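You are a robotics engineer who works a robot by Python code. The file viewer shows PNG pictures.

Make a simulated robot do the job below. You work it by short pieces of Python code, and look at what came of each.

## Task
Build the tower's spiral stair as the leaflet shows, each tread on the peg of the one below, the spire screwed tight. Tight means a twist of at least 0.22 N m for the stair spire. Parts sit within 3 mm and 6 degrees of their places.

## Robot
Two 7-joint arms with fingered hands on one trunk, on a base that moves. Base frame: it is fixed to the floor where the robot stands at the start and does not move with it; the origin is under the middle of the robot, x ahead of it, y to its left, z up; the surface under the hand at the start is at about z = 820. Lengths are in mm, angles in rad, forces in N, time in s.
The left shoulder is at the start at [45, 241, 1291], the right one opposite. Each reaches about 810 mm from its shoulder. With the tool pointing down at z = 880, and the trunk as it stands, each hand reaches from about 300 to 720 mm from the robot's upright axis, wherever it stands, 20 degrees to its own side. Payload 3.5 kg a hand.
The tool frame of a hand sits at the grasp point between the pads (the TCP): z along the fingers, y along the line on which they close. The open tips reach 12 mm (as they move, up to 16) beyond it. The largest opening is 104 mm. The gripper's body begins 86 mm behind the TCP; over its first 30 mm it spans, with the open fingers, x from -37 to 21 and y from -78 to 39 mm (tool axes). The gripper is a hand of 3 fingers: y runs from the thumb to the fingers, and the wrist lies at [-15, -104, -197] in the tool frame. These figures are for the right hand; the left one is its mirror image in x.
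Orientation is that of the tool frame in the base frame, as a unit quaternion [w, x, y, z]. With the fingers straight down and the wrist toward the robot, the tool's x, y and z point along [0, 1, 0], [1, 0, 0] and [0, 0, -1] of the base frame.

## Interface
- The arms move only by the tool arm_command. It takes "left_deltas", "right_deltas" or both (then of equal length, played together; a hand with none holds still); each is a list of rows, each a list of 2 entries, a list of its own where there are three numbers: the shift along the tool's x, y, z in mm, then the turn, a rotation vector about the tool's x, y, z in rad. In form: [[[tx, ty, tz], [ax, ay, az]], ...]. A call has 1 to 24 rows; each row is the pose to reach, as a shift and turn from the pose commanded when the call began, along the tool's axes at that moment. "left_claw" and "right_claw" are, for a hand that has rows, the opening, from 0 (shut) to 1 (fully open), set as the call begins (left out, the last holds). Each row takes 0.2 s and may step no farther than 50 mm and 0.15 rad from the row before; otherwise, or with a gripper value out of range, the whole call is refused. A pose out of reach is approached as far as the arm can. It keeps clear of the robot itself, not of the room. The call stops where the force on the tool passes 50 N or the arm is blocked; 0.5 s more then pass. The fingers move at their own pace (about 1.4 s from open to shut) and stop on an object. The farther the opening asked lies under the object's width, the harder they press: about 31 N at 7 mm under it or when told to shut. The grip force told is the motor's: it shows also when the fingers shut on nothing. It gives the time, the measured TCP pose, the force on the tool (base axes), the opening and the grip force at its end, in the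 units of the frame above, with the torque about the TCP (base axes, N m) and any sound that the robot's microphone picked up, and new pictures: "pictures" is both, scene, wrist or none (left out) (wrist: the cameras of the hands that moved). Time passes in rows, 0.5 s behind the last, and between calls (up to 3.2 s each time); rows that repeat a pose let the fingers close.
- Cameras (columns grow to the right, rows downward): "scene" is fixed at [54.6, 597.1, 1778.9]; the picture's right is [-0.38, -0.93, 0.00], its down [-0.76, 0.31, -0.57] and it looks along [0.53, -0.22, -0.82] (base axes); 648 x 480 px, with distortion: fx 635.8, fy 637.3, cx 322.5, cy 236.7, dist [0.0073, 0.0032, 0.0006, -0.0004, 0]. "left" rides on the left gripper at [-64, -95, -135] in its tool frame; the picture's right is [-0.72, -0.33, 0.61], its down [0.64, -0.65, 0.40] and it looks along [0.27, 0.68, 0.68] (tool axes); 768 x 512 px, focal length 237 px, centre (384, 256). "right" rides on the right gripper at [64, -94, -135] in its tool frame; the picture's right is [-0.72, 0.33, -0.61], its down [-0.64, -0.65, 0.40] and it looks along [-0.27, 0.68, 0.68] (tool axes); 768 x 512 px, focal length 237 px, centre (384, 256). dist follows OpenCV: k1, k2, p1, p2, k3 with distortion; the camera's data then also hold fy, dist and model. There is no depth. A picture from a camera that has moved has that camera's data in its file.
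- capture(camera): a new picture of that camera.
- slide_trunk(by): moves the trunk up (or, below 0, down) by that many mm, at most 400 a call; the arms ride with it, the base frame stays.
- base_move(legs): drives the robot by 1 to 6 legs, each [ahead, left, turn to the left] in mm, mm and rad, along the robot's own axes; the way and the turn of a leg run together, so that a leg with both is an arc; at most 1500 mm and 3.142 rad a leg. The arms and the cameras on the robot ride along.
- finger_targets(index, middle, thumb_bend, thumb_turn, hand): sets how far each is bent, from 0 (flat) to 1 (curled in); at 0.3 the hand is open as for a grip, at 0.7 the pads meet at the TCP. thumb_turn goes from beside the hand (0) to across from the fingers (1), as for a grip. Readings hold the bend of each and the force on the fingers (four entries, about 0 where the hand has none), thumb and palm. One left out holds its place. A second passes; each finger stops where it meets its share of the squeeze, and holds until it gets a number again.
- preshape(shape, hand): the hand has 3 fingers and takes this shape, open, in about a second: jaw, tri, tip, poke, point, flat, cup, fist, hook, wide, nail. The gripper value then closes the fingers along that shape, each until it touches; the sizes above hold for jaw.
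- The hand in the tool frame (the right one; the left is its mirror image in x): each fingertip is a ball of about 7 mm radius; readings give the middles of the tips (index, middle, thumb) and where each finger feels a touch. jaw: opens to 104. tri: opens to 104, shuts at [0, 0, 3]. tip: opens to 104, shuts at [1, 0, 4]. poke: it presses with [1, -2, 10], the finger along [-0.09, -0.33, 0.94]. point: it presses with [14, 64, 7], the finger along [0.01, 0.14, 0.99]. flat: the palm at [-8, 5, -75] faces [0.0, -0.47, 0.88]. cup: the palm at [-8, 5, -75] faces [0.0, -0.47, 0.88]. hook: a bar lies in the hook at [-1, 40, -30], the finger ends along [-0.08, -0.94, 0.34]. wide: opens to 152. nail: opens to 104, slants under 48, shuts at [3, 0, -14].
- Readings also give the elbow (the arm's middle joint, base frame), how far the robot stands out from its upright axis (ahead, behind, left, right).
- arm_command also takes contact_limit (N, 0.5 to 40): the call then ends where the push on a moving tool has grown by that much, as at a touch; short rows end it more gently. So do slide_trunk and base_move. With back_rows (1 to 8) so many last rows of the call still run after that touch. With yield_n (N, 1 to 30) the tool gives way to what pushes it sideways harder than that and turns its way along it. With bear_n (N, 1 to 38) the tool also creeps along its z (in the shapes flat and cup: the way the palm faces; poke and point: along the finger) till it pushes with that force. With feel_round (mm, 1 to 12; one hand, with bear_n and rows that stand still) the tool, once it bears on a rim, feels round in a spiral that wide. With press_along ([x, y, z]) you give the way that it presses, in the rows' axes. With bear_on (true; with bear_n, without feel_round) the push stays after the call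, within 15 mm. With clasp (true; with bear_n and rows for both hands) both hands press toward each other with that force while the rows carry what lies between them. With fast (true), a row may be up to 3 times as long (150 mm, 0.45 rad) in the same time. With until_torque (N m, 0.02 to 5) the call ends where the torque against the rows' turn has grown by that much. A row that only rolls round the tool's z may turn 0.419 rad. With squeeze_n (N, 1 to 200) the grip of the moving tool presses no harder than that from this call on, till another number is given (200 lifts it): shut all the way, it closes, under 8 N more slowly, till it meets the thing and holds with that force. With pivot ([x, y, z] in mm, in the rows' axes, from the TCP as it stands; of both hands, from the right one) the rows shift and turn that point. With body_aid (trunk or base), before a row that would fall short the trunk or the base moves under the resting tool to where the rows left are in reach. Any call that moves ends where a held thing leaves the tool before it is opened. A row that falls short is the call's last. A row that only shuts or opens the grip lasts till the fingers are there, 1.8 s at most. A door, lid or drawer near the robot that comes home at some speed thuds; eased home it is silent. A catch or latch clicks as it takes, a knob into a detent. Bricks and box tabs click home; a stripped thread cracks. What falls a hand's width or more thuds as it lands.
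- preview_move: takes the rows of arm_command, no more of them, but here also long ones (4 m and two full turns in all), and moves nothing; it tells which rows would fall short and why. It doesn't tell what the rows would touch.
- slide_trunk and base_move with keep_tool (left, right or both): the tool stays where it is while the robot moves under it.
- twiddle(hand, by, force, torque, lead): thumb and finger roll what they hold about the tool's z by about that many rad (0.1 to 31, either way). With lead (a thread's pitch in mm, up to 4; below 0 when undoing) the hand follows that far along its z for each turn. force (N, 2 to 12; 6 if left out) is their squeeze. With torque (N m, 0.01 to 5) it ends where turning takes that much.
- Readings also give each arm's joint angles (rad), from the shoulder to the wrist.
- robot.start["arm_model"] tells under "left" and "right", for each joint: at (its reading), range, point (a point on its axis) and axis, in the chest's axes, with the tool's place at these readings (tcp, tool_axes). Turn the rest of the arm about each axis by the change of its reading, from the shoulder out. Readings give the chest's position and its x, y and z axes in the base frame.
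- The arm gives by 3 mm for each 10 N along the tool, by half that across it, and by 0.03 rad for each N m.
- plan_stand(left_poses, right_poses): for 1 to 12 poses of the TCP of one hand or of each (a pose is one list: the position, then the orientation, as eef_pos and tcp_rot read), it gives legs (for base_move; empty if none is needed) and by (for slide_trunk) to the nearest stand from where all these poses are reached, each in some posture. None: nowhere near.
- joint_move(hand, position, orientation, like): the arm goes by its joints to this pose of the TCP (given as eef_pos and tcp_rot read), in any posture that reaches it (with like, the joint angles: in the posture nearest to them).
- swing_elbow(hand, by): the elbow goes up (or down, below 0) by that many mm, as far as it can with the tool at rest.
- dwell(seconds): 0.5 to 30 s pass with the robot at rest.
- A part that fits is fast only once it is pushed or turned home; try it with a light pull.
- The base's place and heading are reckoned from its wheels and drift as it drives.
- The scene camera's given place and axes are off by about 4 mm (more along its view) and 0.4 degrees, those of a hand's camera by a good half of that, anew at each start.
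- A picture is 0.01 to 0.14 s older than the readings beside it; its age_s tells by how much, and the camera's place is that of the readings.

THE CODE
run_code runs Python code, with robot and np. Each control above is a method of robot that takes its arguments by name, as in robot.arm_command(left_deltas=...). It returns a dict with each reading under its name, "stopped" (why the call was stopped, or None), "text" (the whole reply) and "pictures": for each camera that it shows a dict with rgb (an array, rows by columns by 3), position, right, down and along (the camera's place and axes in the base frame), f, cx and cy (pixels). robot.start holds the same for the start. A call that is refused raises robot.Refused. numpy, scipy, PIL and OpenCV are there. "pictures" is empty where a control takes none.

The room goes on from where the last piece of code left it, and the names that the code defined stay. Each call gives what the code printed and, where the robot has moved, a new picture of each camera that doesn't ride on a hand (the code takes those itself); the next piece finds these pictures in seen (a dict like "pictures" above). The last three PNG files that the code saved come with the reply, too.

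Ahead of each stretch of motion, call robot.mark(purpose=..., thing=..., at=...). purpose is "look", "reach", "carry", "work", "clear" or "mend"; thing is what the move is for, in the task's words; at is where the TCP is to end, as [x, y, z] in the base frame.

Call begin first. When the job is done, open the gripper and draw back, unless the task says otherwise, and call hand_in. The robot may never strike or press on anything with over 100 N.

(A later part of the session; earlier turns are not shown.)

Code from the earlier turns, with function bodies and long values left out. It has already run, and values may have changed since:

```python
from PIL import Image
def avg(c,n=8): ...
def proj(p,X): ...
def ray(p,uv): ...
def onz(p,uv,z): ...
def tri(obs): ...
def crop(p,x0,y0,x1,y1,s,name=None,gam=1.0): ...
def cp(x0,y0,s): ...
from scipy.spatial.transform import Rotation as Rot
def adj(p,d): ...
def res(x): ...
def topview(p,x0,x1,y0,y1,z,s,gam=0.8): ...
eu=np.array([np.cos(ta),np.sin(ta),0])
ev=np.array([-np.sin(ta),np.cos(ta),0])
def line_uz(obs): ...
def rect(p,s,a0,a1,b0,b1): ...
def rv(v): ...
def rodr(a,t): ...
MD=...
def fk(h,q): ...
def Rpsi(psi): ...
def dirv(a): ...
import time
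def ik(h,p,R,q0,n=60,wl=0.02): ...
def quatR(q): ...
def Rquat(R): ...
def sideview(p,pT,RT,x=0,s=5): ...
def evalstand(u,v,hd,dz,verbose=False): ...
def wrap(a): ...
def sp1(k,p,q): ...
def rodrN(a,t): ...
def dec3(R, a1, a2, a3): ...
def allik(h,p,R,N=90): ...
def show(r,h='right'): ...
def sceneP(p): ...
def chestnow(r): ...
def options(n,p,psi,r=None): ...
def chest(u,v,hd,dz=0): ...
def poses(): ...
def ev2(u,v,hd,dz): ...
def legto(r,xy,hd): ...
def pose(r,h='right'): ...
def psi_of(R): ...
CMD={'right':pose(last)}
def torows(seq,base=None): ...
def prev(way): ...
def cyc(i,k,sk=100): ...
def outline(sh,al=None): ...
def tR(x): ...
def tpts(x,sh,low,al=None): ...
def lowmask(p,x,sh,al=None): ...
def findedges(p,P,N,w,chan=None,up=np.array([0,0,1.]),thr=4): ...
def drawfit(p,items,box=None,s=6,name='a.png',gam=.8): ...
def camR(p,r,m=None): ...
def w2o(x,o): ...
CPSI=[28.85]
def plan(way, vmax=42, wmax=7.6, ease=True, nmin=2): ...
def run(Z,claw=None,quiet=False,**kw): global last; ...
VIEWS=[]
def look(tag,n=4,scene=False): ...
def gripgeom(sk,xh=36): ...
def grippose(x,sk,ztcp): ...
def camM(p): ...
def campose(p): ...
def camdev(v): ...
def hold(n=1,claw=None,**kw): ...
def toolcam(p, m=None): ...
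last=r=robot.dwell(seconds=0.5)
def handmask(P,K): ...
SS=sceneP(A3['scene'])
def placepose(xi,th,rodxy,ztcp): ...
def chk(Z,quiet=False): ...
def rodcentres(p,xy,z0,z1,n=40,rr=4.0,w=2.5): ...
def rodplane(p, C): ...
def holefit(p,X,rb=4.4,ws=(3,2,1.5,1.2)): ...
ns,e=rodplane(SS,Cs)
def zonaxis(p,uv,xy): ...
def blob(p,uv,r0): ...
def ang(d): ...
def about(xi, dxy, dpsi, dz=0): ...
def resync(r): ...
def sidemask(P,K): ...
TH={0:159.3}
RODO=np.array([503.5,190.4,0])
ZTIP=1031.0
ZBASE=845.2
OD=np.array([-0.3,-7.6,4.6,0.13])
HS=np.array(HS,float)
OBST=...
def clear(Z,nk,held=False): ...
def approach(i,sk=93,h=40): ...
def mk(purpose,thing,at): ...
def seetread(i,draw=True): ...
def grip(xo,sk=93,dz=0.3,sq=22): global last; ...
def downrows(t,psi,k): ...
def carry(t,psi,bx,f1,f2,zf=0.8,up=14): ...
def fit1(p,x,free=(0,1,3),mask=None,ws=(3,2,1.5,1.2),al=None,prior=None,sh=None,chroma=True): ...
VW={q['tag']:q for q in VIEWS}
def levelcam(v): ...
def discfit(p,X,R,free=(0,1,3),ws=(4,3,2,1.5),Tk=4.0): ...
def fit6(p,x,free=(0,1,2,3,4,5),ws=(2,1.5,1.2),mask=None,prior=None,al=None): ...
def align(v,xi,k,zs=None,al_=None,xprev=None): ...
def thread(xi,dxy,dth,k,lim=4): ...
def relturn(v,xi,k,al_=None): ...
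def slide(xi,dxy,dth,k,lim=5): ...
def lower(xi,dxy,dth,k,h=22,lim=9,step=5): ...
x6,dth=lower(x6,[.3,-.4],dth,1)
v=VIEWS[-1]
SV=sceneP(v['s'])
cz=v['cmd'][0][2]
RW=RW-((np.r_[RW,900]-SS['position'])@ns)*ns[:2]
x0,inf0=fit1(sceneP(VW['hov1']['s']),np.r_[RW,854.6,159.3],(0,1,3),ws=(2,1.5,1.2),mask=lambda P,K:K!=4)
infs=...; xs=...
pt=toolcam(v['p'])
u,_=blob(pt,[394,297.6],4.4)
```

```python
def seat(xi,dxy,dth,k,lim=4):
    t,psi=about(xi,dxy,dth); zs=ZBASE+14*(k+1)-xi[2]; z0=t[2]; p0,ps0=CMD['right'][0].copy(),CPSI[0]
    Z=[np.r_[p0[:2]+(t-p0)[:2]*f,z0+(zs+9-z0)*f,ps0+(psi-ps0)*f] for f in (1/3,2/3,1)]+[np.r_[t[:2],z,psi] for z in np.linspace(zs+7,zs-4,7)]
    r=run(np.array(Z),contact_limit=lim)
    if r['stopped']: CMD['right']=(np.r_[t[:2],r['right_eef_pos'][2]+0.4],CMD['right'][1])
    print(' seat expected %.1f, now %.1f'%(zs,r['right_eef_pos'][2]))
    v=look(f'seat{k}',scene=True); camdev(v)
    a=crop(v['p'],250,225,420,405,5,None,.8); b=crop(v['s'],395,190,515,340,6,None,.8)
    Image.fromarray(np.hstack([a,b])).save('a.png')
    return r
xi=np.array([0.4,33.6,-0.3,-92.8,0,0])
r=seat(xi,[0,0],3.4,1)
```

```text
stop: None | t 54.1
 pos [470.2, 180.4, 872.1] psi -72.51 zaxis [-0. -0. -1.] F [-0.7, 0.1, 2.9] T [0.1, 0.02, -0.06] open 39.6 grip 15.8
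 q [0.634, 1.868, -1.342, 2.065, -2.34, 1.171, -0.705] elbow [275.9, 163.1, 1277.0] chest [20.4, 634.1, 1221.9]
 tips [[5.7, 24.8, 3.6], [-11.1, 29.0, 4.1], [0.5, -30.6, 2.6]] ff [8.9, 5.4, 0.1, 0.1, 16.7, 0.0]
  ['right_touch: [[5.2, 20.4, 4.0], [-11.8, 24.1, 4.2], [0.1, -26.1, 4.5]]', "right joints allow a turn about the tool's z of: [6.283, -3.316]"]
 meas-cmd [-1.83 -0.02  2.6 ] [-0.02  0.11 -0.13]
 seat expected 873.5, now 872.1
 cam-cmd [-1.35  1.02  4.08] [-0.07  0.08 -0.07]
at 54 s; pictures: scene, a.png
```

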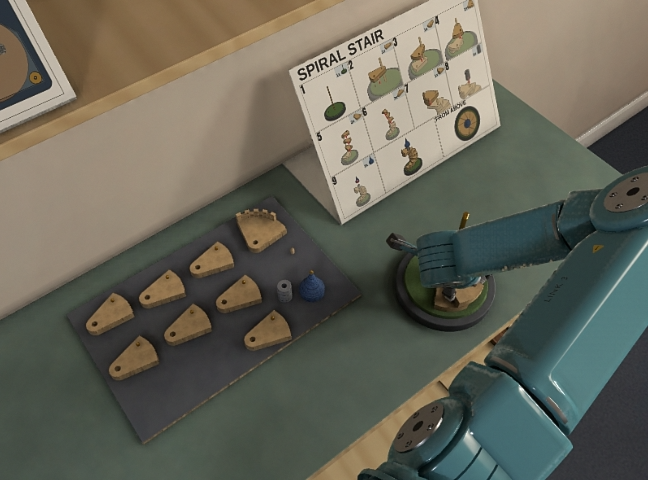

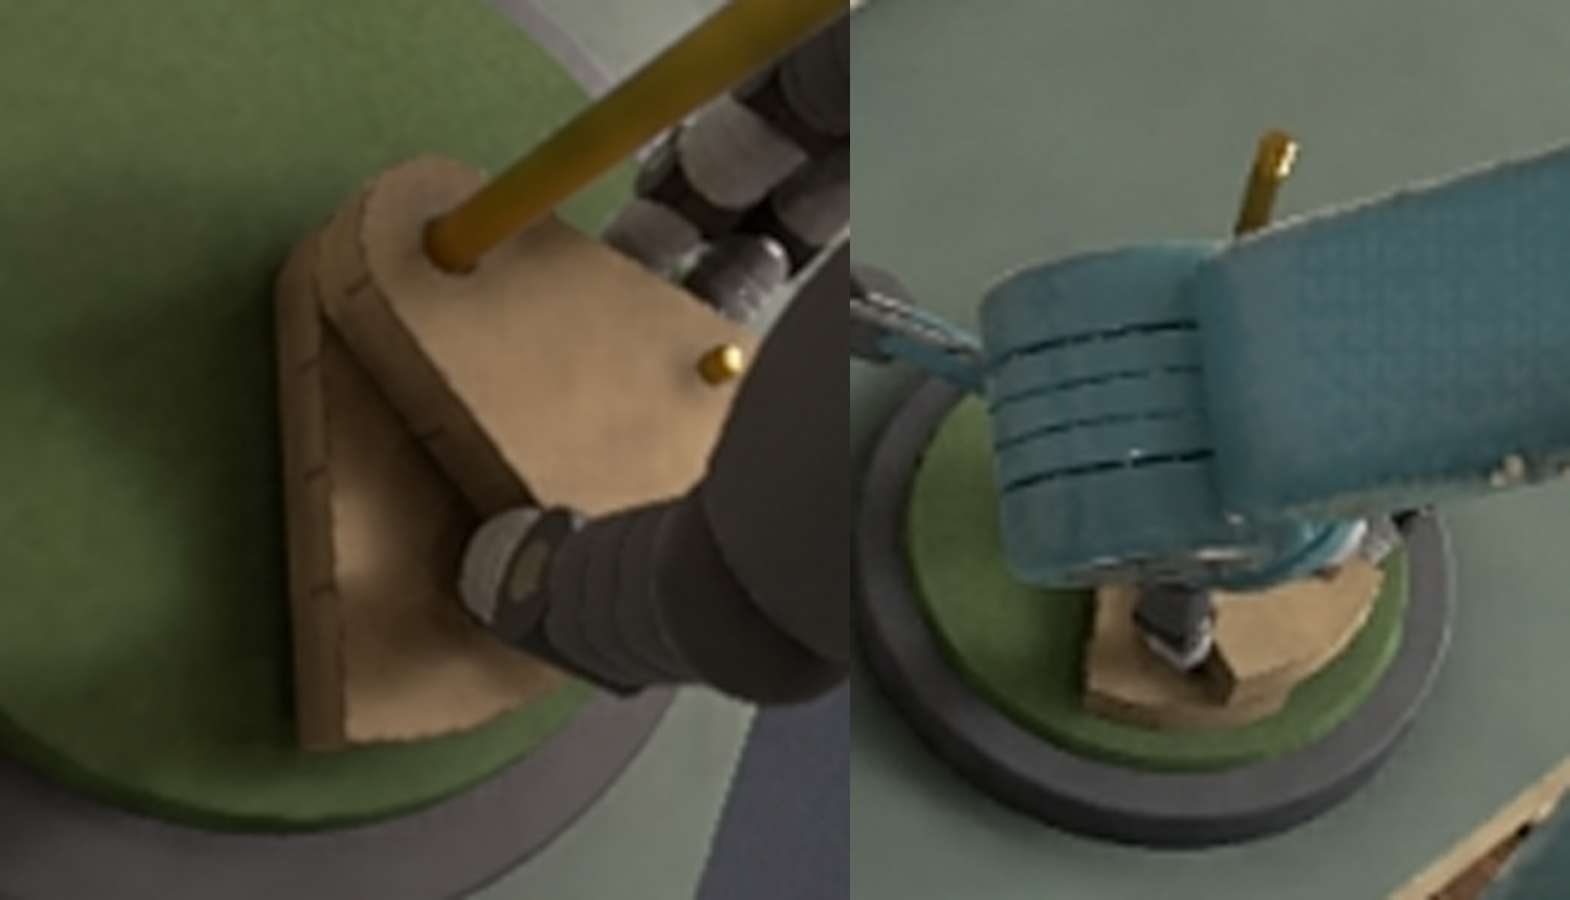

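```python
v=VIEWS[-1]; pl,T=levelcam(v)
xl,inf=fit6(pl,[0,34,-14.5,231.5],(0,1,2,3),ws=(3,2,1.5),mask=lambda P,K:(K==2)|(K==0)|((K==3))); xh_,_=fit6(pl,xi,(0,1,2,3),mask=sidemask); print('lower',xl,inf['med'],'held',xh_)
TH[1]=195.3
def release(name,claw=0.62):
    mk('clear',name,CMD['right'][0]+[0,0,25]); r=hold(1,claw=claw,quiet=True); print(' released: open',r['right_opening'],'F',r['right_wrist_force'],r['right_finger forces'])
def leave(a,psi,bx=20,zm=960,f1=.6,side=(10,55),o=22,up=70):
    g=CMD['right'][0]; p0=CPSI[0]; out=-Rpsi(p0)[:,0]; m=(g+a)/2
    return plan([(g+[0,0,25],p0),(g+out*o+[side[0],side[1],up],p0+(psi-p0)*.06),([m[0]+bx+15,m[1]+30,zm],p0+(psi-p0)*f1),(a+[4,-20,25],psi-(psi-p0)*.02),(a,psi)])
release('second tread')
a,psi=approach(5)
for bx in [0,30]:
    for f1 in [.5,.75]:
        Z=leave(a,psi,bx,970,f1,side=(-8,60),o=8); print(bx,f1,clear(Z[2:],2),end=' '); chk(Z)
```

```text
lower [ -0.64  33.96 -12.6  231.53   0.     0.  ] 0.35625525355323295 held [ -0.1   33.18   1.03 -92.84   0.     0.  ]
 meas-cmd [-2.53  0.48  1.2 ] [ 0.21  0.15 -0.13]
 released: open 67.7 F [0.5, 0.8, 2.0] [0.1, 0.1, 0.0, 0.1, 2.8, 0.1]
0 0.5 {'rod': 2, 'spire': 63, 'sleeve': 93, 'landing': 148, 'shelf': 155, 'leaf': 197} 17 rows: every row is in reach
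0 0.75 {'rod': 2, 'spire': 63, 'sleeve': 93, 'landing': 147, 'shelf': 156, 'leaf': 196} 19 rows: every row is in reach
30 0.5 {'rod': 1, 'spire': 61, 'sleeve': 93, 'landing': 130, 'shelf': 146, 'leaf': 172} 18 rows: every row is in reach
30 0.75 {'rod': 2, 'spire': 61, 'sleeve': 93, 'landing': 129, 'shelf': 150, 'leaf': 169} 19 rows: every row is in reach
at 56 s; pictures: scene
```

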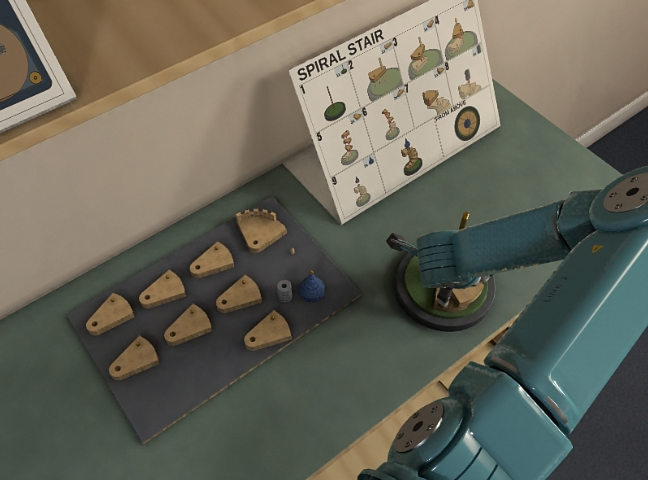

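```python
rng=np.random.default_rng(0)
def clear2(Z,k,held=False,skip=1.5):
    n=len(Z); tt=np.arange(skip,n-1+1e-6,.34); Zf=np.stack([np.interp(tt,np.arange(n),Z[:,j]) for j in range(4)],-1)
    S=HS if not held else np.vstack([HS,[(34,0,2,12),(0,0,2,12),(-20,18,4,10),(-20,-18,4,10)]])
    c,s=np.cos(np.radians(Zf[:,3]))[:,None],np.sin(np.radians(Zf[:,3]))[:,None]
    C=np.stack([Zf[:,:1]-s*S[:,0]+c*S[:,1],Zf[:,1:2]+c*S[:,0]+s*S[:,1],Zf[:,2:3]-S[:,2]],-1)
    def cyl(c,rad,top):
        dr=np.linalg.norm(C[...,:2]-c[:2],axis=-1)-rad; dz=C[...,2]-top
        return (np.where((dr>0)&(dz>0),np.hypot(dr,dz),np.maximum(dr,dz))-S[:,3]).min(1)
    D={'rod':cyl(RODO,4,ZTIP),'stair':cyl(RODO,62,ZBASE+14*k+6),**{n_:cyl(*o) for n_,o in OBST.items()}}
    u=C@eu; v_=C@ev
    D['shelf']=(np.hypot(np.maximum(736-u,0),np.maximum(1308-C[...,2],0))-S[:,3]).min(1)
    D['leaf']=(np.hypot(np.maximum((748+(C[...,2]-820)*.58-u)*.865,0),np.maximum(v_-110,0))-S[:,3]).min(1)
    return D,Zf
def exitpath(a,psi,k,tries=260,show_=True,nchk=25):
    g=CMD['right'][0]; p0=CPSI[0]; out=-Rpsi(p0)[:,0]; cands=[]
    for it in range(tries):
        o=rng.uniform(5,45); sd=rng.uniform(-40,40),rng.uniform(0,60); up=rng.uniform(45,max(60,1075-g[2])); f0=rng.uniform(0,.15)
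        m=(g+a)/2+[rng.uniform(-50,70),rng.uniform(-70,40),0]; m[2]=rng.uniform(950,1080); f1=rng.uniform(.3,.8)
        Z=plan([(g+out*3+[0,0,24],p0),(g+out*o+[sd[0],sd[1],up],p0+(psi-p0)*f0),(m,p0+(psi-p0)*f1),(a+(m-a)*[.08,.08,0]+[0,0,25],psi-(psi-p0)*.02),(a,psi)])
        ZZ=np.vstack([np.r_[g,p0],Z]); D,Zf=clear2(ZZ,k)
        dist=np.linalg.norm(Zf[:,:3]-g,axis=1); need=np.minimum(25,6+dist*.14)
        if (D['rod']<need).any() or D['stair'].min()<4 or min(D[n_].min() for n_ in list(OBST)+['shelf','leaf'])<22: continue
        L=np.linalg.norm(np.diff(ZZ[:,:3],axis=0),axis=1).sum(); acc=np.linalg.norm(np.diff(ZZ[:,:3],2,axis=0),axis=1).sum()
        cands.append((L+12*len(Z)+.7*acc,Z,{n_:int(d.min()) for n_,d in D.items()}))
    cands.sort(key=lambda c:c[0])
    for c in cands[:nchk]:
        if chk(c[1],True):
            print(len(cands),'clear paths; taking cost %d'%c[0],len(c[1]),'rows',c[2]); return c[1]
    print('no path',len(cands)); 
    if cands: chk(cands[0][1])
Z=exitpath(a,psi,2)
if Z is not None:
    print(Z[:7]); mk('reach','third tread',a-[0,0,40]); r=run(Z,claw=0.66); xo=seetread(5)
```

```text
41 clear paths; taking cost 1001 20 rows {'rod': 20, 'stair': 18, 'spire': 95, 'sleeve': 122, 'landing': 195, 'shelf': 170, 'leaf': 249}
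[[469.48 179.51 891.87 -72.38]
 [450.47 185.27 927.24 -72.36]
 [431.63 204.51 955.1  -72.22]
 [434.92 244.11 965.05 -69.76]
 [439.63 284.48 970.71 -66.28]
 [445.01 324.97 974.71 -62.34]
 [450.92 365.48 977.68 -58.01]]
stop: None | t 57.7
 pos [447.8, 339.2, 976.6] psi -61.62 zaxis [-0.01 -0.01 -1.  ] F [-0.4, -0.1, 0.0] T [-0.01, 0.01, 0.0] open 67.9 grip 0.0
 q [0.681, 1.735, -0.848, 2.508, -2.126, 1.798, -0.709] elbow [301.0, 166.3, 1252.0] chest [21.0, 635.1, 1221.0]
 tips [[5.9, 41.3, 4.2], [-11.5, 41.1, 4.3], [-0.7, -42.6, 3.1]] ff [0.0, 0.1, 0.1, 0.1, 0.0, 0.1]
  ['right hand out of reach, approached as far as the arm can: row 7 (row 7: joint 4 at its end (1 is at the shoulder); short by 31.0 mm and 0.052 rad)', "right joints allow a turn about the tool's z of: [0.349, 0.0]"]
 meas-cmd [-116.77 -369.     95.6 ] [ -0.55   0.08 -82.75]
 cam-cmd [-115.22 -370.17   96.75] [ -0.45   0.2  -82.73]
 tread [797.9  757.38 402.01 -47.18] diff [ 244.41   14.86 -438.69   24.69] med 0.00 n 2
at 58 s; pictures: scene, a.png
```

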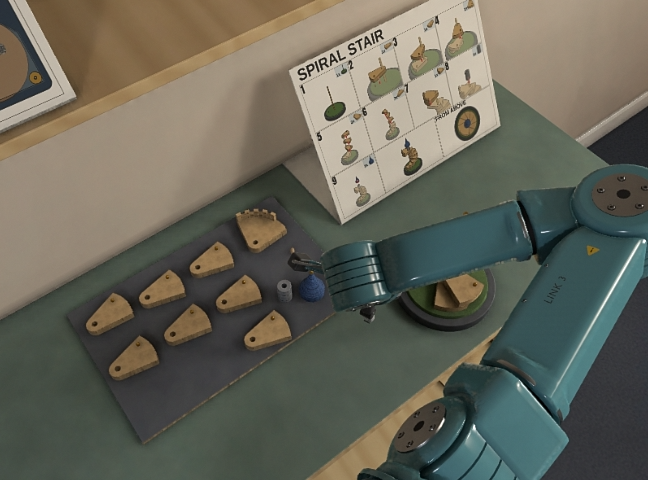

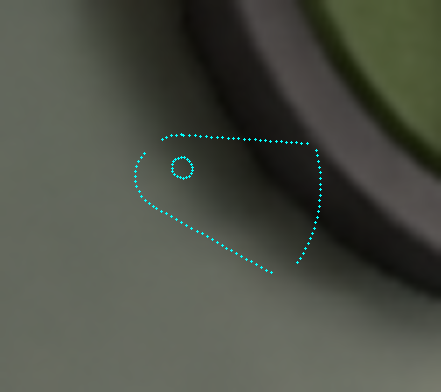

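```python
import re, ast
def tipsat(rows,h='right'):
    t=robot.preview_move(**{h+'_deltas':rows})['text']; return np.array(ast.literal_eval(t[t.rindex('frame): ')+8:].split('\n')[0]))
def getcmd(h='right'):
    z=[0.,0.,0.]; pi=3.14159
    P=np.mean([tipsat([[z,w]],h).mean(0) for w in (z,[pi,0,0],[0,pi,0],[0,0,pi])],0)
    ax=[]
    for i in range(2):
        e=np.zeros(3); e[i]=1900; ax.append((tipsat([[list(e),z]],h).mean(0)-tipsat([[list(-e),z]],h).mean(0))/3800)
    U,_,Vt=np.linalg.svd(np.array([ax[0],ax[1],np.cross(ax[0],ax[1])]).T)
    return P,U@Vt
def sync(verbose=True):
    P,R=getcmd(); ps=psi_of(R); ps+=360*np.round((CPSI[0]-ps)/360)
    if verbose: print(' sync: moved',P-CMD['right'][0],'psi %.2f -> %.2f'%(CPSI[0],ps),'tilt',np.degrees(Rot.from_matrix(R@Rpsi(ps).T).as_rotvec()))
    CMD['right']=(P,R); CPSI[0]=ps
sync(); print(CMD['right'][0],pose(last)[0])
SHO=chestnow(last)[0]+chestnow(last)[1]@MD['right']['pt'][1]
def wristdist(Z): return np.array([np.linalg.norm(x[:3]+Rpsi(x[3])@[-15,-104,-197]-SHO) for x in Z])
print(SHO,wristdist([np.r_[pose(last)[0],-61.6]]),[ (q4,round(np.linalg.norm(fk('right',[0,0,0,q4,0,0,0])[2][5]-MD['right']['pt'][1]))) for q4 in (2.51,2.4,2.3,2.2,1,.6)])
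for k_ in range(1,5): 
    t_,ps_=placepose(xi,TH[0]+36*k_-360,RODO,1052); print(k_,wristdist([np.r_[t_,ps_],np.r_[t_[:2],860+14*k_,ps_]]))
```

```text
Traceback (most recent call last):
  File "code53", line 17, in <module>
    sync(); print(CMD['right'][0],pose(last)[0])
    ~~~~^^
  File "code53", line 14, in sync
    P,R=getcmd(); ps=psi_of(R); ps+=360*np.round((CPSI[0]-ps)/360)
        ~~~~~~^^
  File "code53", line 10, in getcmd
    e=np.zeros(3); e[i]=1900; ax.append((tipsat([[list(e),z]],h).mean(0)-tipsat([[list(-e),z]],h).mean(0))/3800)
                                         ~~~~~~^^^^^^^^^^^^^^^^^
  File "code53", line 4, in tipsat
    t=robot.preview_move(**{h+'_deltas':rows})['text']; return np.array(ast.literal_eval(t[t.rindex('frame): ')+8:].split('\n')[0]))
      ~~~~~~~~~~~~~~~~~~^^^^^^^^^^^^^^^^^^^^^^
Refused: 1900.0 is not a number from -1500 to 1500
at 58 s; pictures: scene
```

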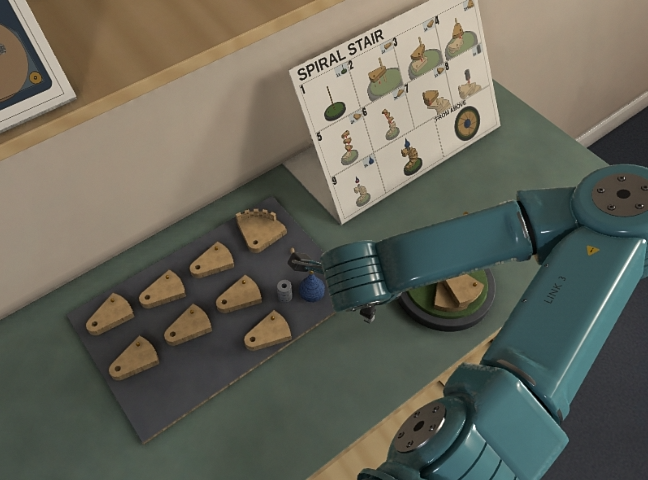

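```python
def getcmd(h='right'):
    z=[0.,0.,0.]; pi=3.14159
    P=np.mean([tipsat([[z,w]],h).mean(0) for w in (z,[pi,0,0],[0,pi,0],[0,0,pi])],0)
    ax=[]
    for i in range(2):
        e=np.zeros(3); e[i]=1000; ax.append((tipsat([[e.tolist(),z]],h).mean(0)-tipsat([[(-e).tolist(),z]],h).mean(0))/2000)
    U,_,Vt=np.linalg.svd(np.array([ax[0],ax[1],np.cross(ax[0],ax[1])]).T)
    return P,U@Vt
t0=time.time(); sync(); print(CMD['right'][0],pose(last)[0],time.time()-t0)
SHO=chestnow(last)[0]+chestnow(last)[1]@MD['right']['pt'][1]
def wristdist(Z): return np.array([np.linalg.norm(x[:3]+Rpsi(x[3])@[-15,-104,-197]-SHO) for x in Z])
print(SHO,wristdist([np.r_[pose(last)[0],-61.6]]),[ (q4,round(np.linalg.norm(fk('right',[0,0,0,q4,0,0,0])[2][5]-MD['right']['pt'][1]))) for q4 in (2.51,2.4,2.3,2.2,1,.6)])
for k_ in range(1,5): 
    t_,ps_=placepose(xi,TH[0]+36*k_-360,RODO,1052); print(k_,wristdist([np.r_[t_,ps_],np.r_[t_[:2],860+14*k_,ps_]]))
```

```text
sync: moved [-118.4 -373.2   94. ] psi 21.13 -> -61.52 tilt [-0.01  0.26  0.  ]
[446.17 335.   975.  ] [447.8 339.2 976.6] 6.147378206253052
[ 153.89  433.67 1218.73] [235.83] [(2.51, 236), (2.4, 265), (2.3, 290), (2.2, 315), (1, 537), (0.6, 571)]
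1 [315.71 347.24]
2 [325.42 350.52]
3 [382.6  399.75]
4 [453.5  464.67]
at 58 s; pictures: scene
```

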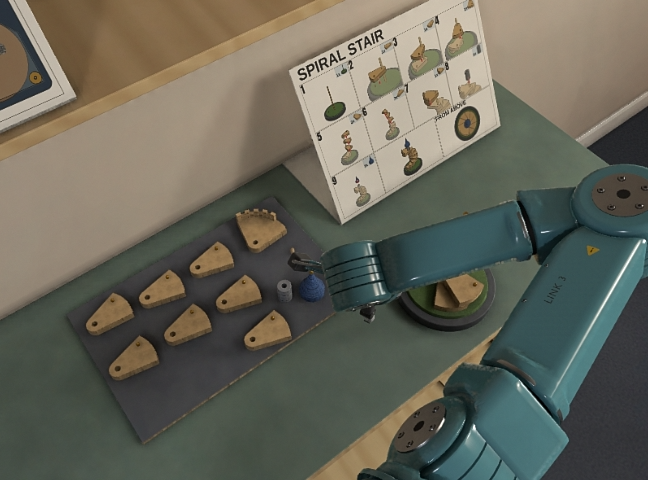

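```python
_run=run
def run(Z,claw=None,quiet=False,**kw):
    r=_run(Z,claw,quiet,**kw)
    if 'out of reach' in r['text'] or r['stopped']: sync()
    return r
g=CMD['right'][0]; p0=CPSI[0]; a,psi=approach(5)
Z=plan([(g+[55,50,0],p0+9),([555,560,950],-8),(a+[0,-18,25],psi-2),(a,psi)]); print(wristdist(Z),{n:int(d.min()) for n,d in clear2(Z,2)[0].items()})
if chk(Z):
    r=run(Z,claw=0.66); xo=seetread(5)
```

```text
[248.32 271.96 284.45 292.78 299.96 307.1  315.   324.45 336.12 349.84 366.67 388.17 406.28 413.96] {'rod': 132, 'stair': 128, 'spire': 63, 'sleeve': 86, 'landing': 139, 'shelf': 159, 'leaf': 198}
14 rows: every row is in reach
stop: None | t 61.0
 pos [565.1, 707.0, 880.7] psi 21.28 zaxis [ 0.  0. -1.] F [0.6, 0.8, -0.4] T [-0.01, 0.0, 0.04] open 67.9 grip 0.1
 q [1.019, 0.684, -1.14, 1.763, -2.644, 1.337, -2.009] elbow [412.5, 384.5, 1072.7] chest [21.4, 635.1, 1221.3]
 tips [[5.9, 41.3, 4.2], [-11.5, 41.1, 4.3], [-0.7, -42.6, 3.1]] ff [0.1, 0.1, 0.0, 0.0, 0.0, 0.0]
  ["right joints allow a turn about the tool's z of: [2.094, -0.698]"]
 meas-cmd [ 0.53 -1.2  -0.3 ] [0.   0.   0.15]
 cam-cmd [ 0.83 -0.43  2.17] [0.07 0.15 0.03]
 tread [551.5  742.71 840.99 -71.76] diff [-2.    0.2   0.29  0.11] med 0.08 n 101
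at 61 s; pictures: scene, a.png
```

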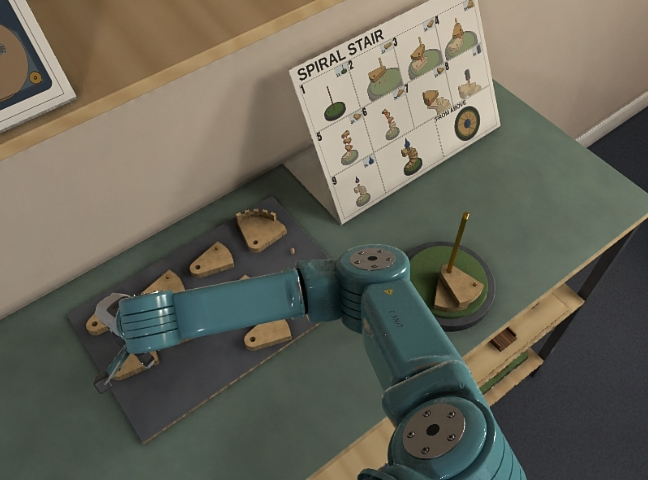

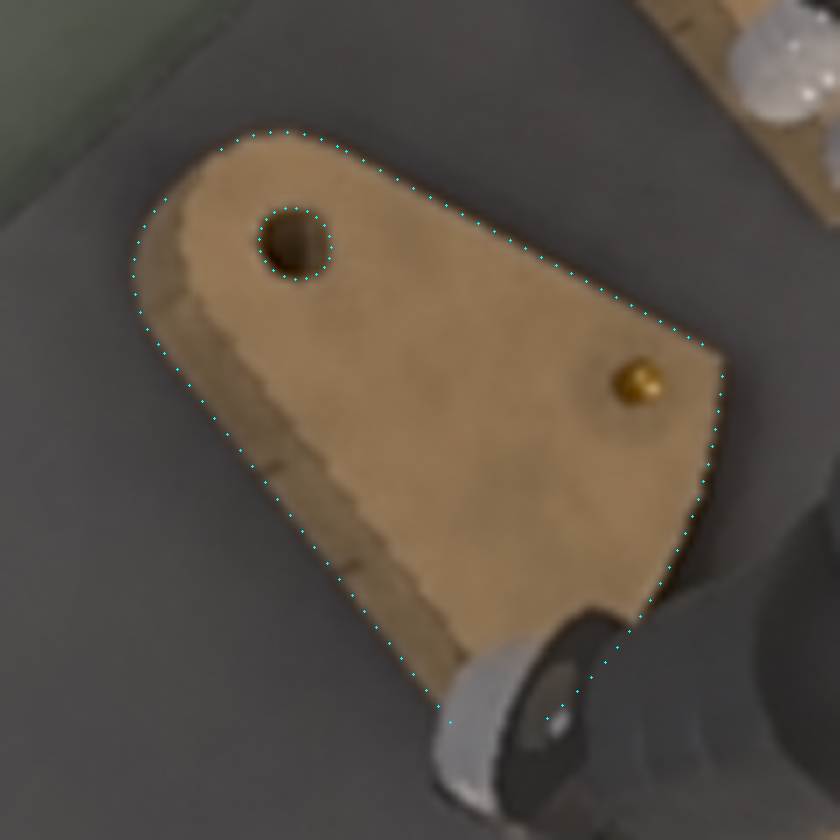

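```python
OD[0]-=1.5; RODO=np.array([502.0,190.6,0])
def carrypath(t,psi,k,tries=120,nchk=14,down=True):
    g=CMD['right'][0]; p0=CPSI[0]; d=t-g; n=np.array([-d[1],d[0],0]); n/=np.linalg.norm(n); cands=[]
    P=lambda a,b,z: np.r_[(g+a*d+b*n)[:2],z]
    for it in range(tries):
        bx=rng.uniform(-30,110); f1=rng.uniform(.25,.7); f2=rng.uniform(max(f1+.15,.75),.97); zf=rng.uniform(.65,.95)
        Z=plan([(g+[0,0,25],p0),(P(.12,bx*.4,g[2]+95),p0+(psi-p0)*f1*.2),(P(.5,bx,g[2]+d[2]*zf),p0+(psi-p0)*f1),(P(.84,bx*.45,t[2]+20),p0+(psi-p0)*f2),(t+[0,0,13],psi),(t,psi)])
        wd=wristdist(Z)
        if wd.min()<min(285,wristdist([np.r_[g,p0]])[0]-30) or wd.max()>578: continue
        ZZ=np.vstack([np.r_[g,p0],Z]); D,Zf=clear2(ZZ,k,True,skip=3); far=np.linalg.norm(Zf[:,:2]-t[:2],axis=1)
        if (D['rod']<np.minimum(15,far*.3)).any() or min(D[n_].min() for n_ in list(OBST)+['shelf','leaf'])<22: continue
        L=np.linalg.norm(np.diff(ZZ[:,:3],axis=0),axis=1).sum()
        cands.append((L+12*len(Z)+.5*max(0,320-wd.min()),Z,{n_:int(q.min()) for n_,q in D.items()},int(wd.min())))
    cands.sort(key=lambda c:c[0])
    for c in cands[:nchk]:
        if chk(np.vstack([c[1],downrows(t,psi,k)]) if down else c[1],True):
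            print(len(cands),'clear paths; taking',len(c[1]),'rows',c[2],'wrist',c[3]); return c[1]
    print('no path',len(cands))
    if cands: chk(np.vstack([cands[0][1],downrows(t,psi,k)]))
def tohover(xi,k,name):
    th=TH[k-1]+36; th-=360*np.round((th-xi[3]-33)/360)
    t,psi=placepose(xi,th,RODO,ZTIP+14-xi[2]+8.5); print(t,psi)
    Z=carrypath(t,psi,k)
    if Z is None: return xi,None
    mk('carry',name,np.r_[t[:2],ZBASE+14*(k+1)]); r=run(Z); v=look(f'hov{k}',scene=True); camdev(v)
    return align(v,xi-np.r_[0,0,.9,np.zeros(len(xi)-3)],k)
xi=grip(xo,dz=0.5)
xi,al=tohover(xi,2,'third tread')
```

```text
meas-cmd [ 1.57 -1.22  1.01] [0.16 0.03 0.04]
 F [0.3, 0.1, 0.3] [0.1, 0.0, 0.0, 0.0, 0.0, 0.0]
stop: None | t 64.0
 pos [564.2, 707.2, 842.3] psi 21.28 zaxis [-0.  0. -1.] F [0.6, 0.4, 0.5] T [-0.03, -0.01, 0.03] open 40.3 grip 22.3
 q [0.963, 0.665, -1.176, 1.698, -2.71, 1.251, -1.981] elbow [408.2, 385.4, 1058.4] chest [21.4, 635.2, 1221.3]
 tips [[5.9, 24.1, 3.5], [-11.1, 27.4, 3.2], [0.0, -30.6, 3.3]] ff [11.3, 8.0, 0.0, 0.0, 18.7, 0.0]
  ['right_mean force: [-0.06, 0.14, 0.04]', 'right_touch: [[5.7, 20.0, 3.1], [-11.7, 22.8, 3.8], [-1.2, -25.9, 3.4]]', "right joints allow a turn about the tool's z of: [1.92, -0.698]"]
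 meas-cmd [ 1.57 -1.22  0.81] [0.16 0.03 0.04]
 in hand [  1.01  35.22  -1.04 -94.68   0.     0.  ] med 0.15 n 77
 6dof [  1.16  35.08  -1.33 -93.72   0.49   1.63]
[ 481.46  161.97 1054.54] -34.02214460570407
80 clear paths; taking 17 rows {'rod': 10, 'stair': 162, 'spire': 100, 'sleeve': 117, 'landing': 153, 'shelf': 138, 'leaf': 184} wrist 297
stop: None | t 67.8
 pos [480.8, 161.2, 1053.4] psi -33.79 zaxis [ 0.  0. -1.] F [-0.6, -0.4, 0.4] T [0.01, -0.01, 0.0] open 38.8 grip 22.3
 q [1.107, 2.37, -1.286, 2.157, -1.937, 0.904, -1.93] elbow [122.1, 156.5, 1331.2] chest [21.6, 635.5, 1221.3]
 tips [[5.6, 24.9, 4.1], [-11.1, 27.4, 3.2], [0.3, -30.2, 3.3]] ff [12.2, 8.0, 0.0, 0.0, 19.5, 0.0]
  ['right_touch: [[5.3, 20.5, 4.3], [-10.8, 24.2, 3.5], [-0.4, -25.0, 3.7]]', "right joints allow a turn about the tool's z of: [5.76, -0.524]"]
 meas-cmd [-0.66 -0.77 -1.14] [ 0.11 -0.2   0.23]
 cam-cmd [ 0.6   0.19 -0.57] [0.04 0.07 0.22]
 in hand [  1.95  34.99  -2.33 -94.3   -0.73   0.38] med 0.11 hole [ 1.99 35.08 -2.33] | rod n=40 e=0.06 r=3.64 nz 0.0016
 lateral off 0.47 (disc says 1.23) | along off by disc 2.22 [  -1.06   35.09 -209.34   71.1 ] e 0.11 n 97
 top tread [   0.11   34.57 -181.34  229.12] med 0.11 n 59 z free 2.3 abs th 195.10 along off 1.64 lat 1.33 turn needed -0.58
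 scene: hole r 4.45 e 0.05 off 0.08 | outline off -0.01 med 0.11 n 84 [ 1.44 -1.97] | rod shift [0.   0.05 0.19] | weights lat 0.99 along -0.15 -> along off 3.14 (outline) 2.50 (hole)
at 68 s; pictures: scene, a.png
```

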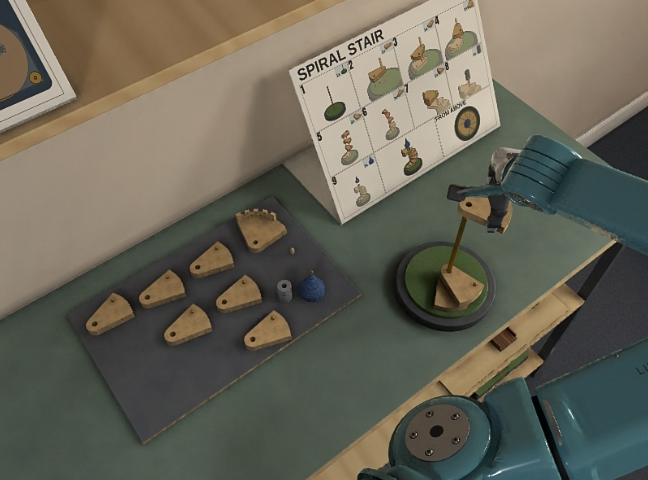

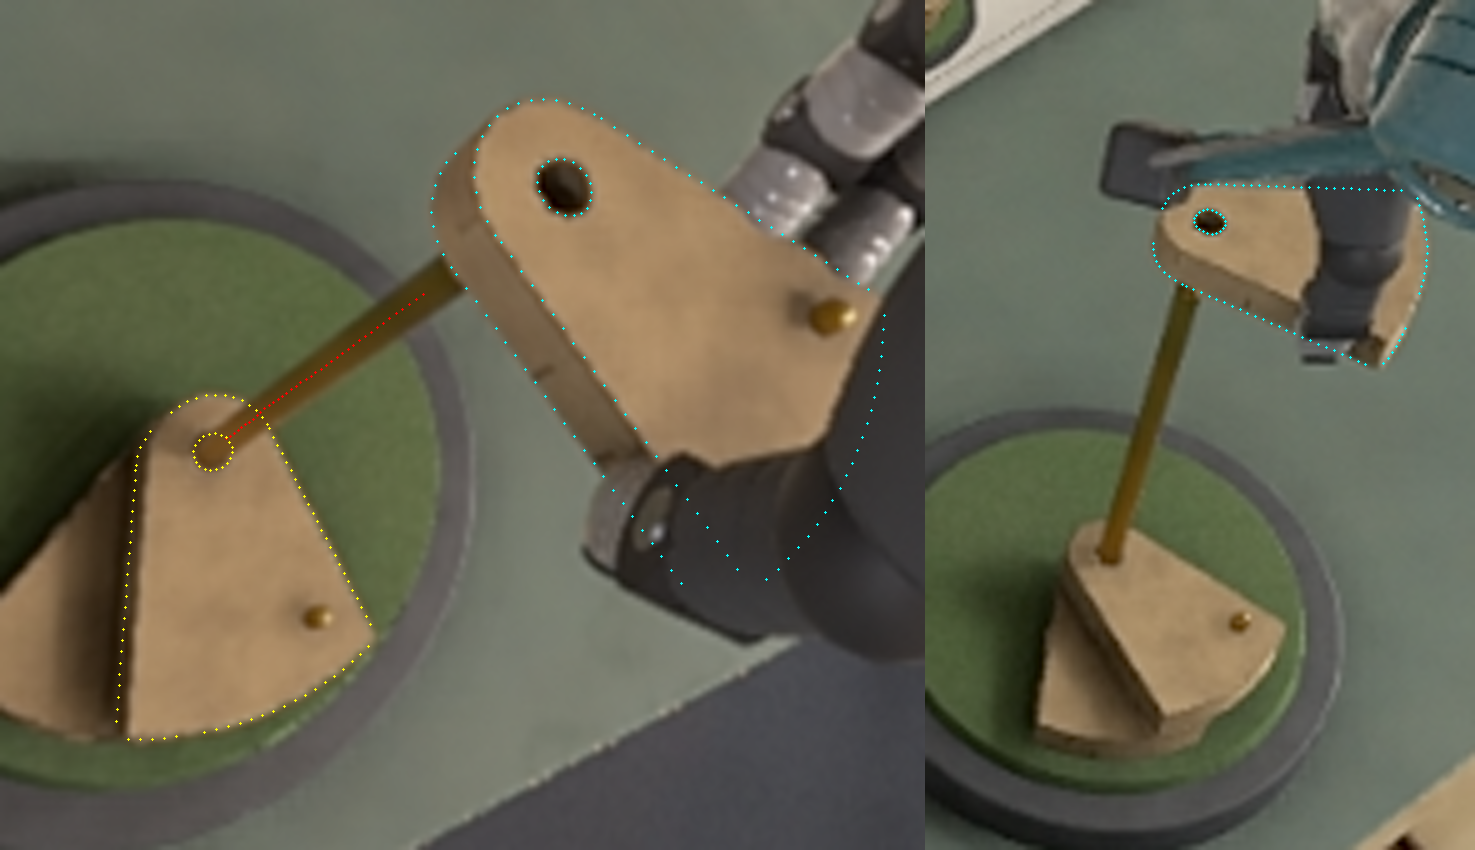

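```python
def enter(xi,dxy,dth,lim=2.5):
    t,psi=about(xi,dxy,dth); z0=t[2]; ent=ZTIP+14-xi[2]
    zs=[z0-1.0]+list(np.linspace(z0-2.5,ent-3,5))+[ent-6,ent-10]
    r=run(np.array([np.r_[t[:2],z,psi] for z in zs]),contact_limit=lim); print(' entry at %.1f'%ent)
    return not r['stopped']
def relturn(v,xi,k,al_=None):
    pl,T=levelcam(v); cz=v['cmd'][0][2]; psi_=psi_of(v['cmd'][1]); ztop=ZBASE+14*k
    x4,inf=fit6(pl,np.r_[xi[:4],0,0],(0,1,3),mask=sidemask,al=al_)
    xt,inft=fit6(pl,[x4[0],x4[1],ztop-cz,TH[k-1]-psi_],(0,1,3),ws=(4,2.5,1.5,1.2),mask=lambda P,K:(K!=4)&(K!=1))
    u,_=blob(pl,proj(pl,x4[:3]+tR(x4)@(48*dirv(18)+[0,0,3]))[0],4.4); own=onz(pl,u,x4[2]+3.3)
    th_peg=ang(own-x4[:3])-18; w=lambda a:(a+180)%360-180
    print(' in hand',x4[:4],'by own peg %.2f r %.1f'%(th_peg,np.hypot(*(own-x4[:3])[:2])),'| top tread',xt[:4],'med %.2f'%inft['med'],'turn needed: outline %.2f peg %.2f; by record %.2f'%(w(xt[3]+36-x4[3]),w(xt[3]+36-th_peg),w(TH[k-1]+36-psi_-x4[3])))
    return x4,w(xt[3]+36-(x4[3]+th_peg)/2)
if enter(xi,al['mv'](1.6),al['dth']):
    x6,dth=lower(xi,[0,0],0,2,step=6)
```

```text
stop: stopped in row 8 (right hand): the force on the tool changed by as much as was asked; the commanded pose now lies on the row's line, as far along as the tool got | t 70.0
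 pos [479.2, 161.9, 1044.2] psi -34.56 zaxis [ 0.  0. -1.] F [-0.1, -0.8, -0.5] T [0.02, -0.02, -0.01] open 38.7 grip 22.0
 q [1.107, 2.363, -1.312, 2.173, -1.983, 0.901, -1.88] elbow [126.3, 155.0, 1331.2] chest [21.4, 635.4, 1221.3]
 tips [[5.6, 24.9, 4.1], [-11.1, 27.4, 3.2], [0.3, -30.2, 3.3]] ff [12.4, 7.9, 0.0, 0.0, 19.3, 0.0]
  ['right_touch: [[5.6, 21.3, 3.5], [-11.5, 23.9, 4.4], [-0.4, -25.3, 3.3]]', "right joints allow a turn about the tool's z of: [5.934, -0.524]", "stopped in row 8 (right hand): the force on the tool changed by as much as was asked; the commanded pose now lies on the row's line, as far along as the tool got"]
 meas-cmd [-0.61 -1.24  6.87] [0.   0.   0.04]
 sync: moved [ 0.02 -0.14  6.67] psi -34.60 -> -34.61 tilt [0. 0. 0.]
 entry at 1047.3
at 70 s; pictures: scene
```

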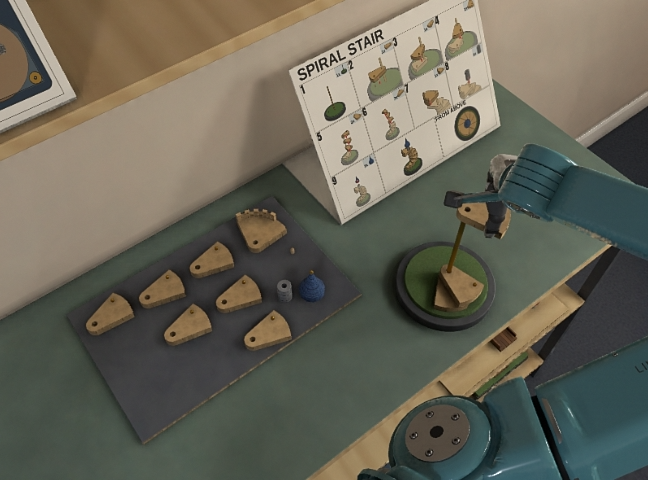

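```python
v=look('ent2',scene=True); camdev(v); xi2,al2=align(v,xi,2)
Image.fromarray(np.hstack([crop(q['p'],305,245,375,315,11,None,.7) for q in (VIEWS[-2],v)])).save('b.png')
```

```text
cam-cmd [ 0.03 -0.27  0.96] [-0.04  0.02 -0.06]
 in hand [  2.64  34.97  -2.54 -94.74  -0.66   0.69] med 0.12 hole [ 2.73 35.02 -2.54] | rod n=40 e=0.08 r=3.57 nz 0.0002
 lateral off -0.38 (disc says 0.18) | along off by disc 0.97 [   1.09   35.36 -198.8    70.8 ] e 0.15 n 100
 top tread [   2.11   35.15 -170.8   230.13] med 0.10 n 58 z free 1.4 abs th 195.52 along off 0.63 lat 0.08 turn needed 0.87
 scene: hole r 4.25 e 0.09 off -0.24 | outline off -0.30 med 0.15 n 80 [ 0.42 -1.4 ] | rod shift [-0.03  0.05  0.14] | weights lat 0.99 along -0.15 -> along off -0.49 (outline) -0.90 (hole)
at 70 s; pictures: a.png, b.png
```

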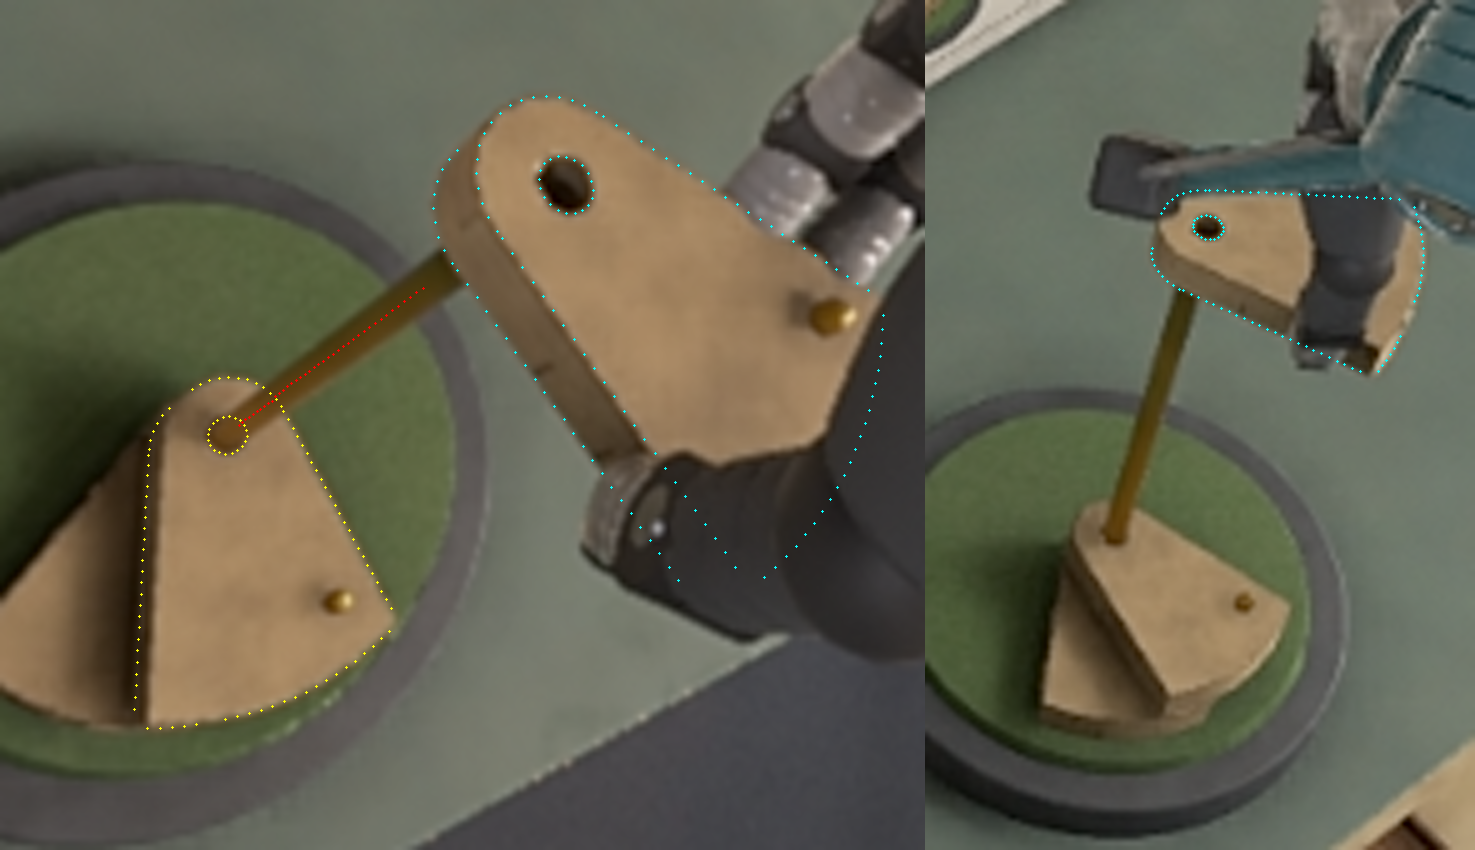

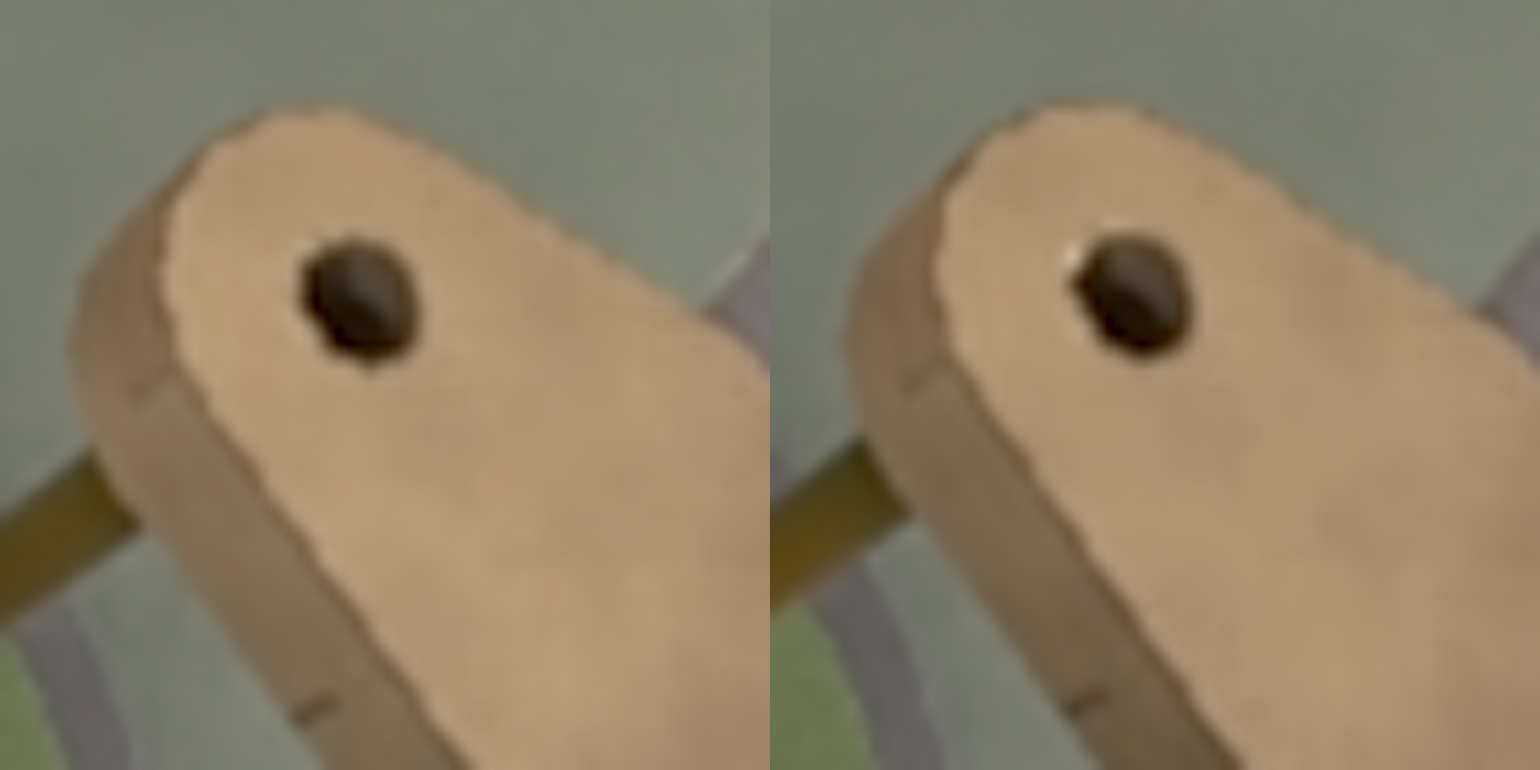

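```python
t,psi=about(xi2,al2['mv'](-0.3),0.4)
r=run(np.array([np.r_[t[:2],t[2]-d,psi] for d in (0.3,1.2,2.4,4,6,9,12)]),contact_limit=3)
if not r['stopped']: x6,dth=lower(np.r_[xi2[:2],-1.8,xi2[3:]],[0,0],0,2,step=6)
```

```text
stop: stopped in row 7 (right hand): the force on the tool changed by as much as was asked; the commanded pose now lies on the row's line, as far along as the tool got | t 72.1
 pos [480.9, 163.0, 1035.0] psi -34.21 zaxis [ 0. -0. -1.] F [0.5, -0.6, 0.7] T [0.05, -0.03, -0.01] open 38.7 grip 22.3
 q [1.108, 2.353, -1.342, 2.171, -2.012, 0.88, -1.866] elbow [128.3, 153.9, 1329.8] chest [21.2, 635.5, 1221.3]
 tips [[4.7, 24.5, 3.7], [-11.1, 27.4, 3.2], [0.3, -30.2, 3.3]] ff [13.4, 7.1, 0.1, 0.0, 19.7, 0.0]
  ['right_touch: [[4.6, 19.9, 3.8], [-10.7, 22.7, 3.8], [-0.8, -24.9, 3.4]]', "right joints allow a turn about the tool's z of: [6.283, -0.524]", "stopped in row 7 (right hand): the force on the tool changed by as much as was asked; the commanded pose now lies on the row's line, as far along as the tool got"]
 meas-cmd [0.39 0.15 3.  ] [-0.05 -0.15  0.01]
 sync: moved [-0.09  0.15  3.  ] psi -34.21 -> -34.21 tilt [0. 0. 0.]
at 72 s; pictures: scene
```

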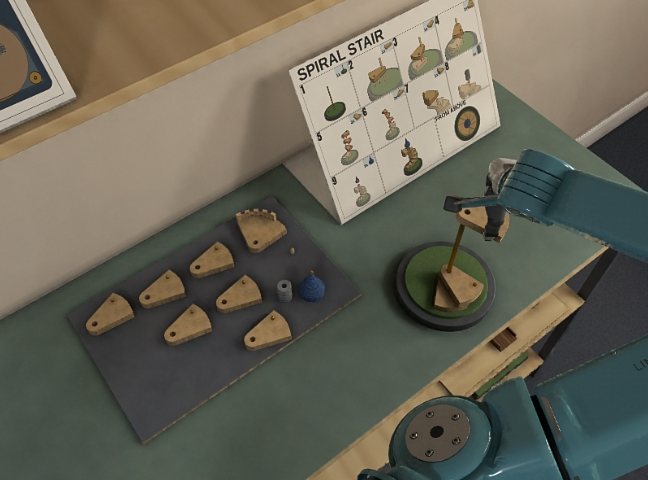

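```python
v=look('ent2b',scene=True); camdev(v); pt=toolcam(v['p'])
best=[]
for tl in (0,7,14):
    x_,inf=fit6(pt,[2.5,35-tl*.06,-2+35*np.sin(np.radians(tl)),-94.5,0,tl],ws=(4,2.5,1.5,1.2),mask=handmask); best.append((inf['med'],x_,inf)); print(x_,inf['med'],inf['n'])
_,x_,inf=min(best,key=lambda b:b[0])
a=drawfit(pt,[(inf['uv'],(0,255,255))],box=[290,235,410,345],s=7,name=None); b=crop(v['s'],440,185,525,295,7,None,.8)
Image.fromarray(np.hstack([a,b])).save('a.png')
```

```text
cam-cmd [-0.2  -0.12  0.48] [ 0.04 -0.09  0.01]
[  2.5   33.92  -0.44 -93.93  -0.24   4.98] 0.1259462235703453 101
[  2.5   33.92  -0.44 -93.93  -0.24   4.98] 0.1259181882630428 101
[  2.49  33.92  -0.43 -93.93  -0.22   4.99] 0.12553953259297546 101
at 72 s; pictures: a.png
```

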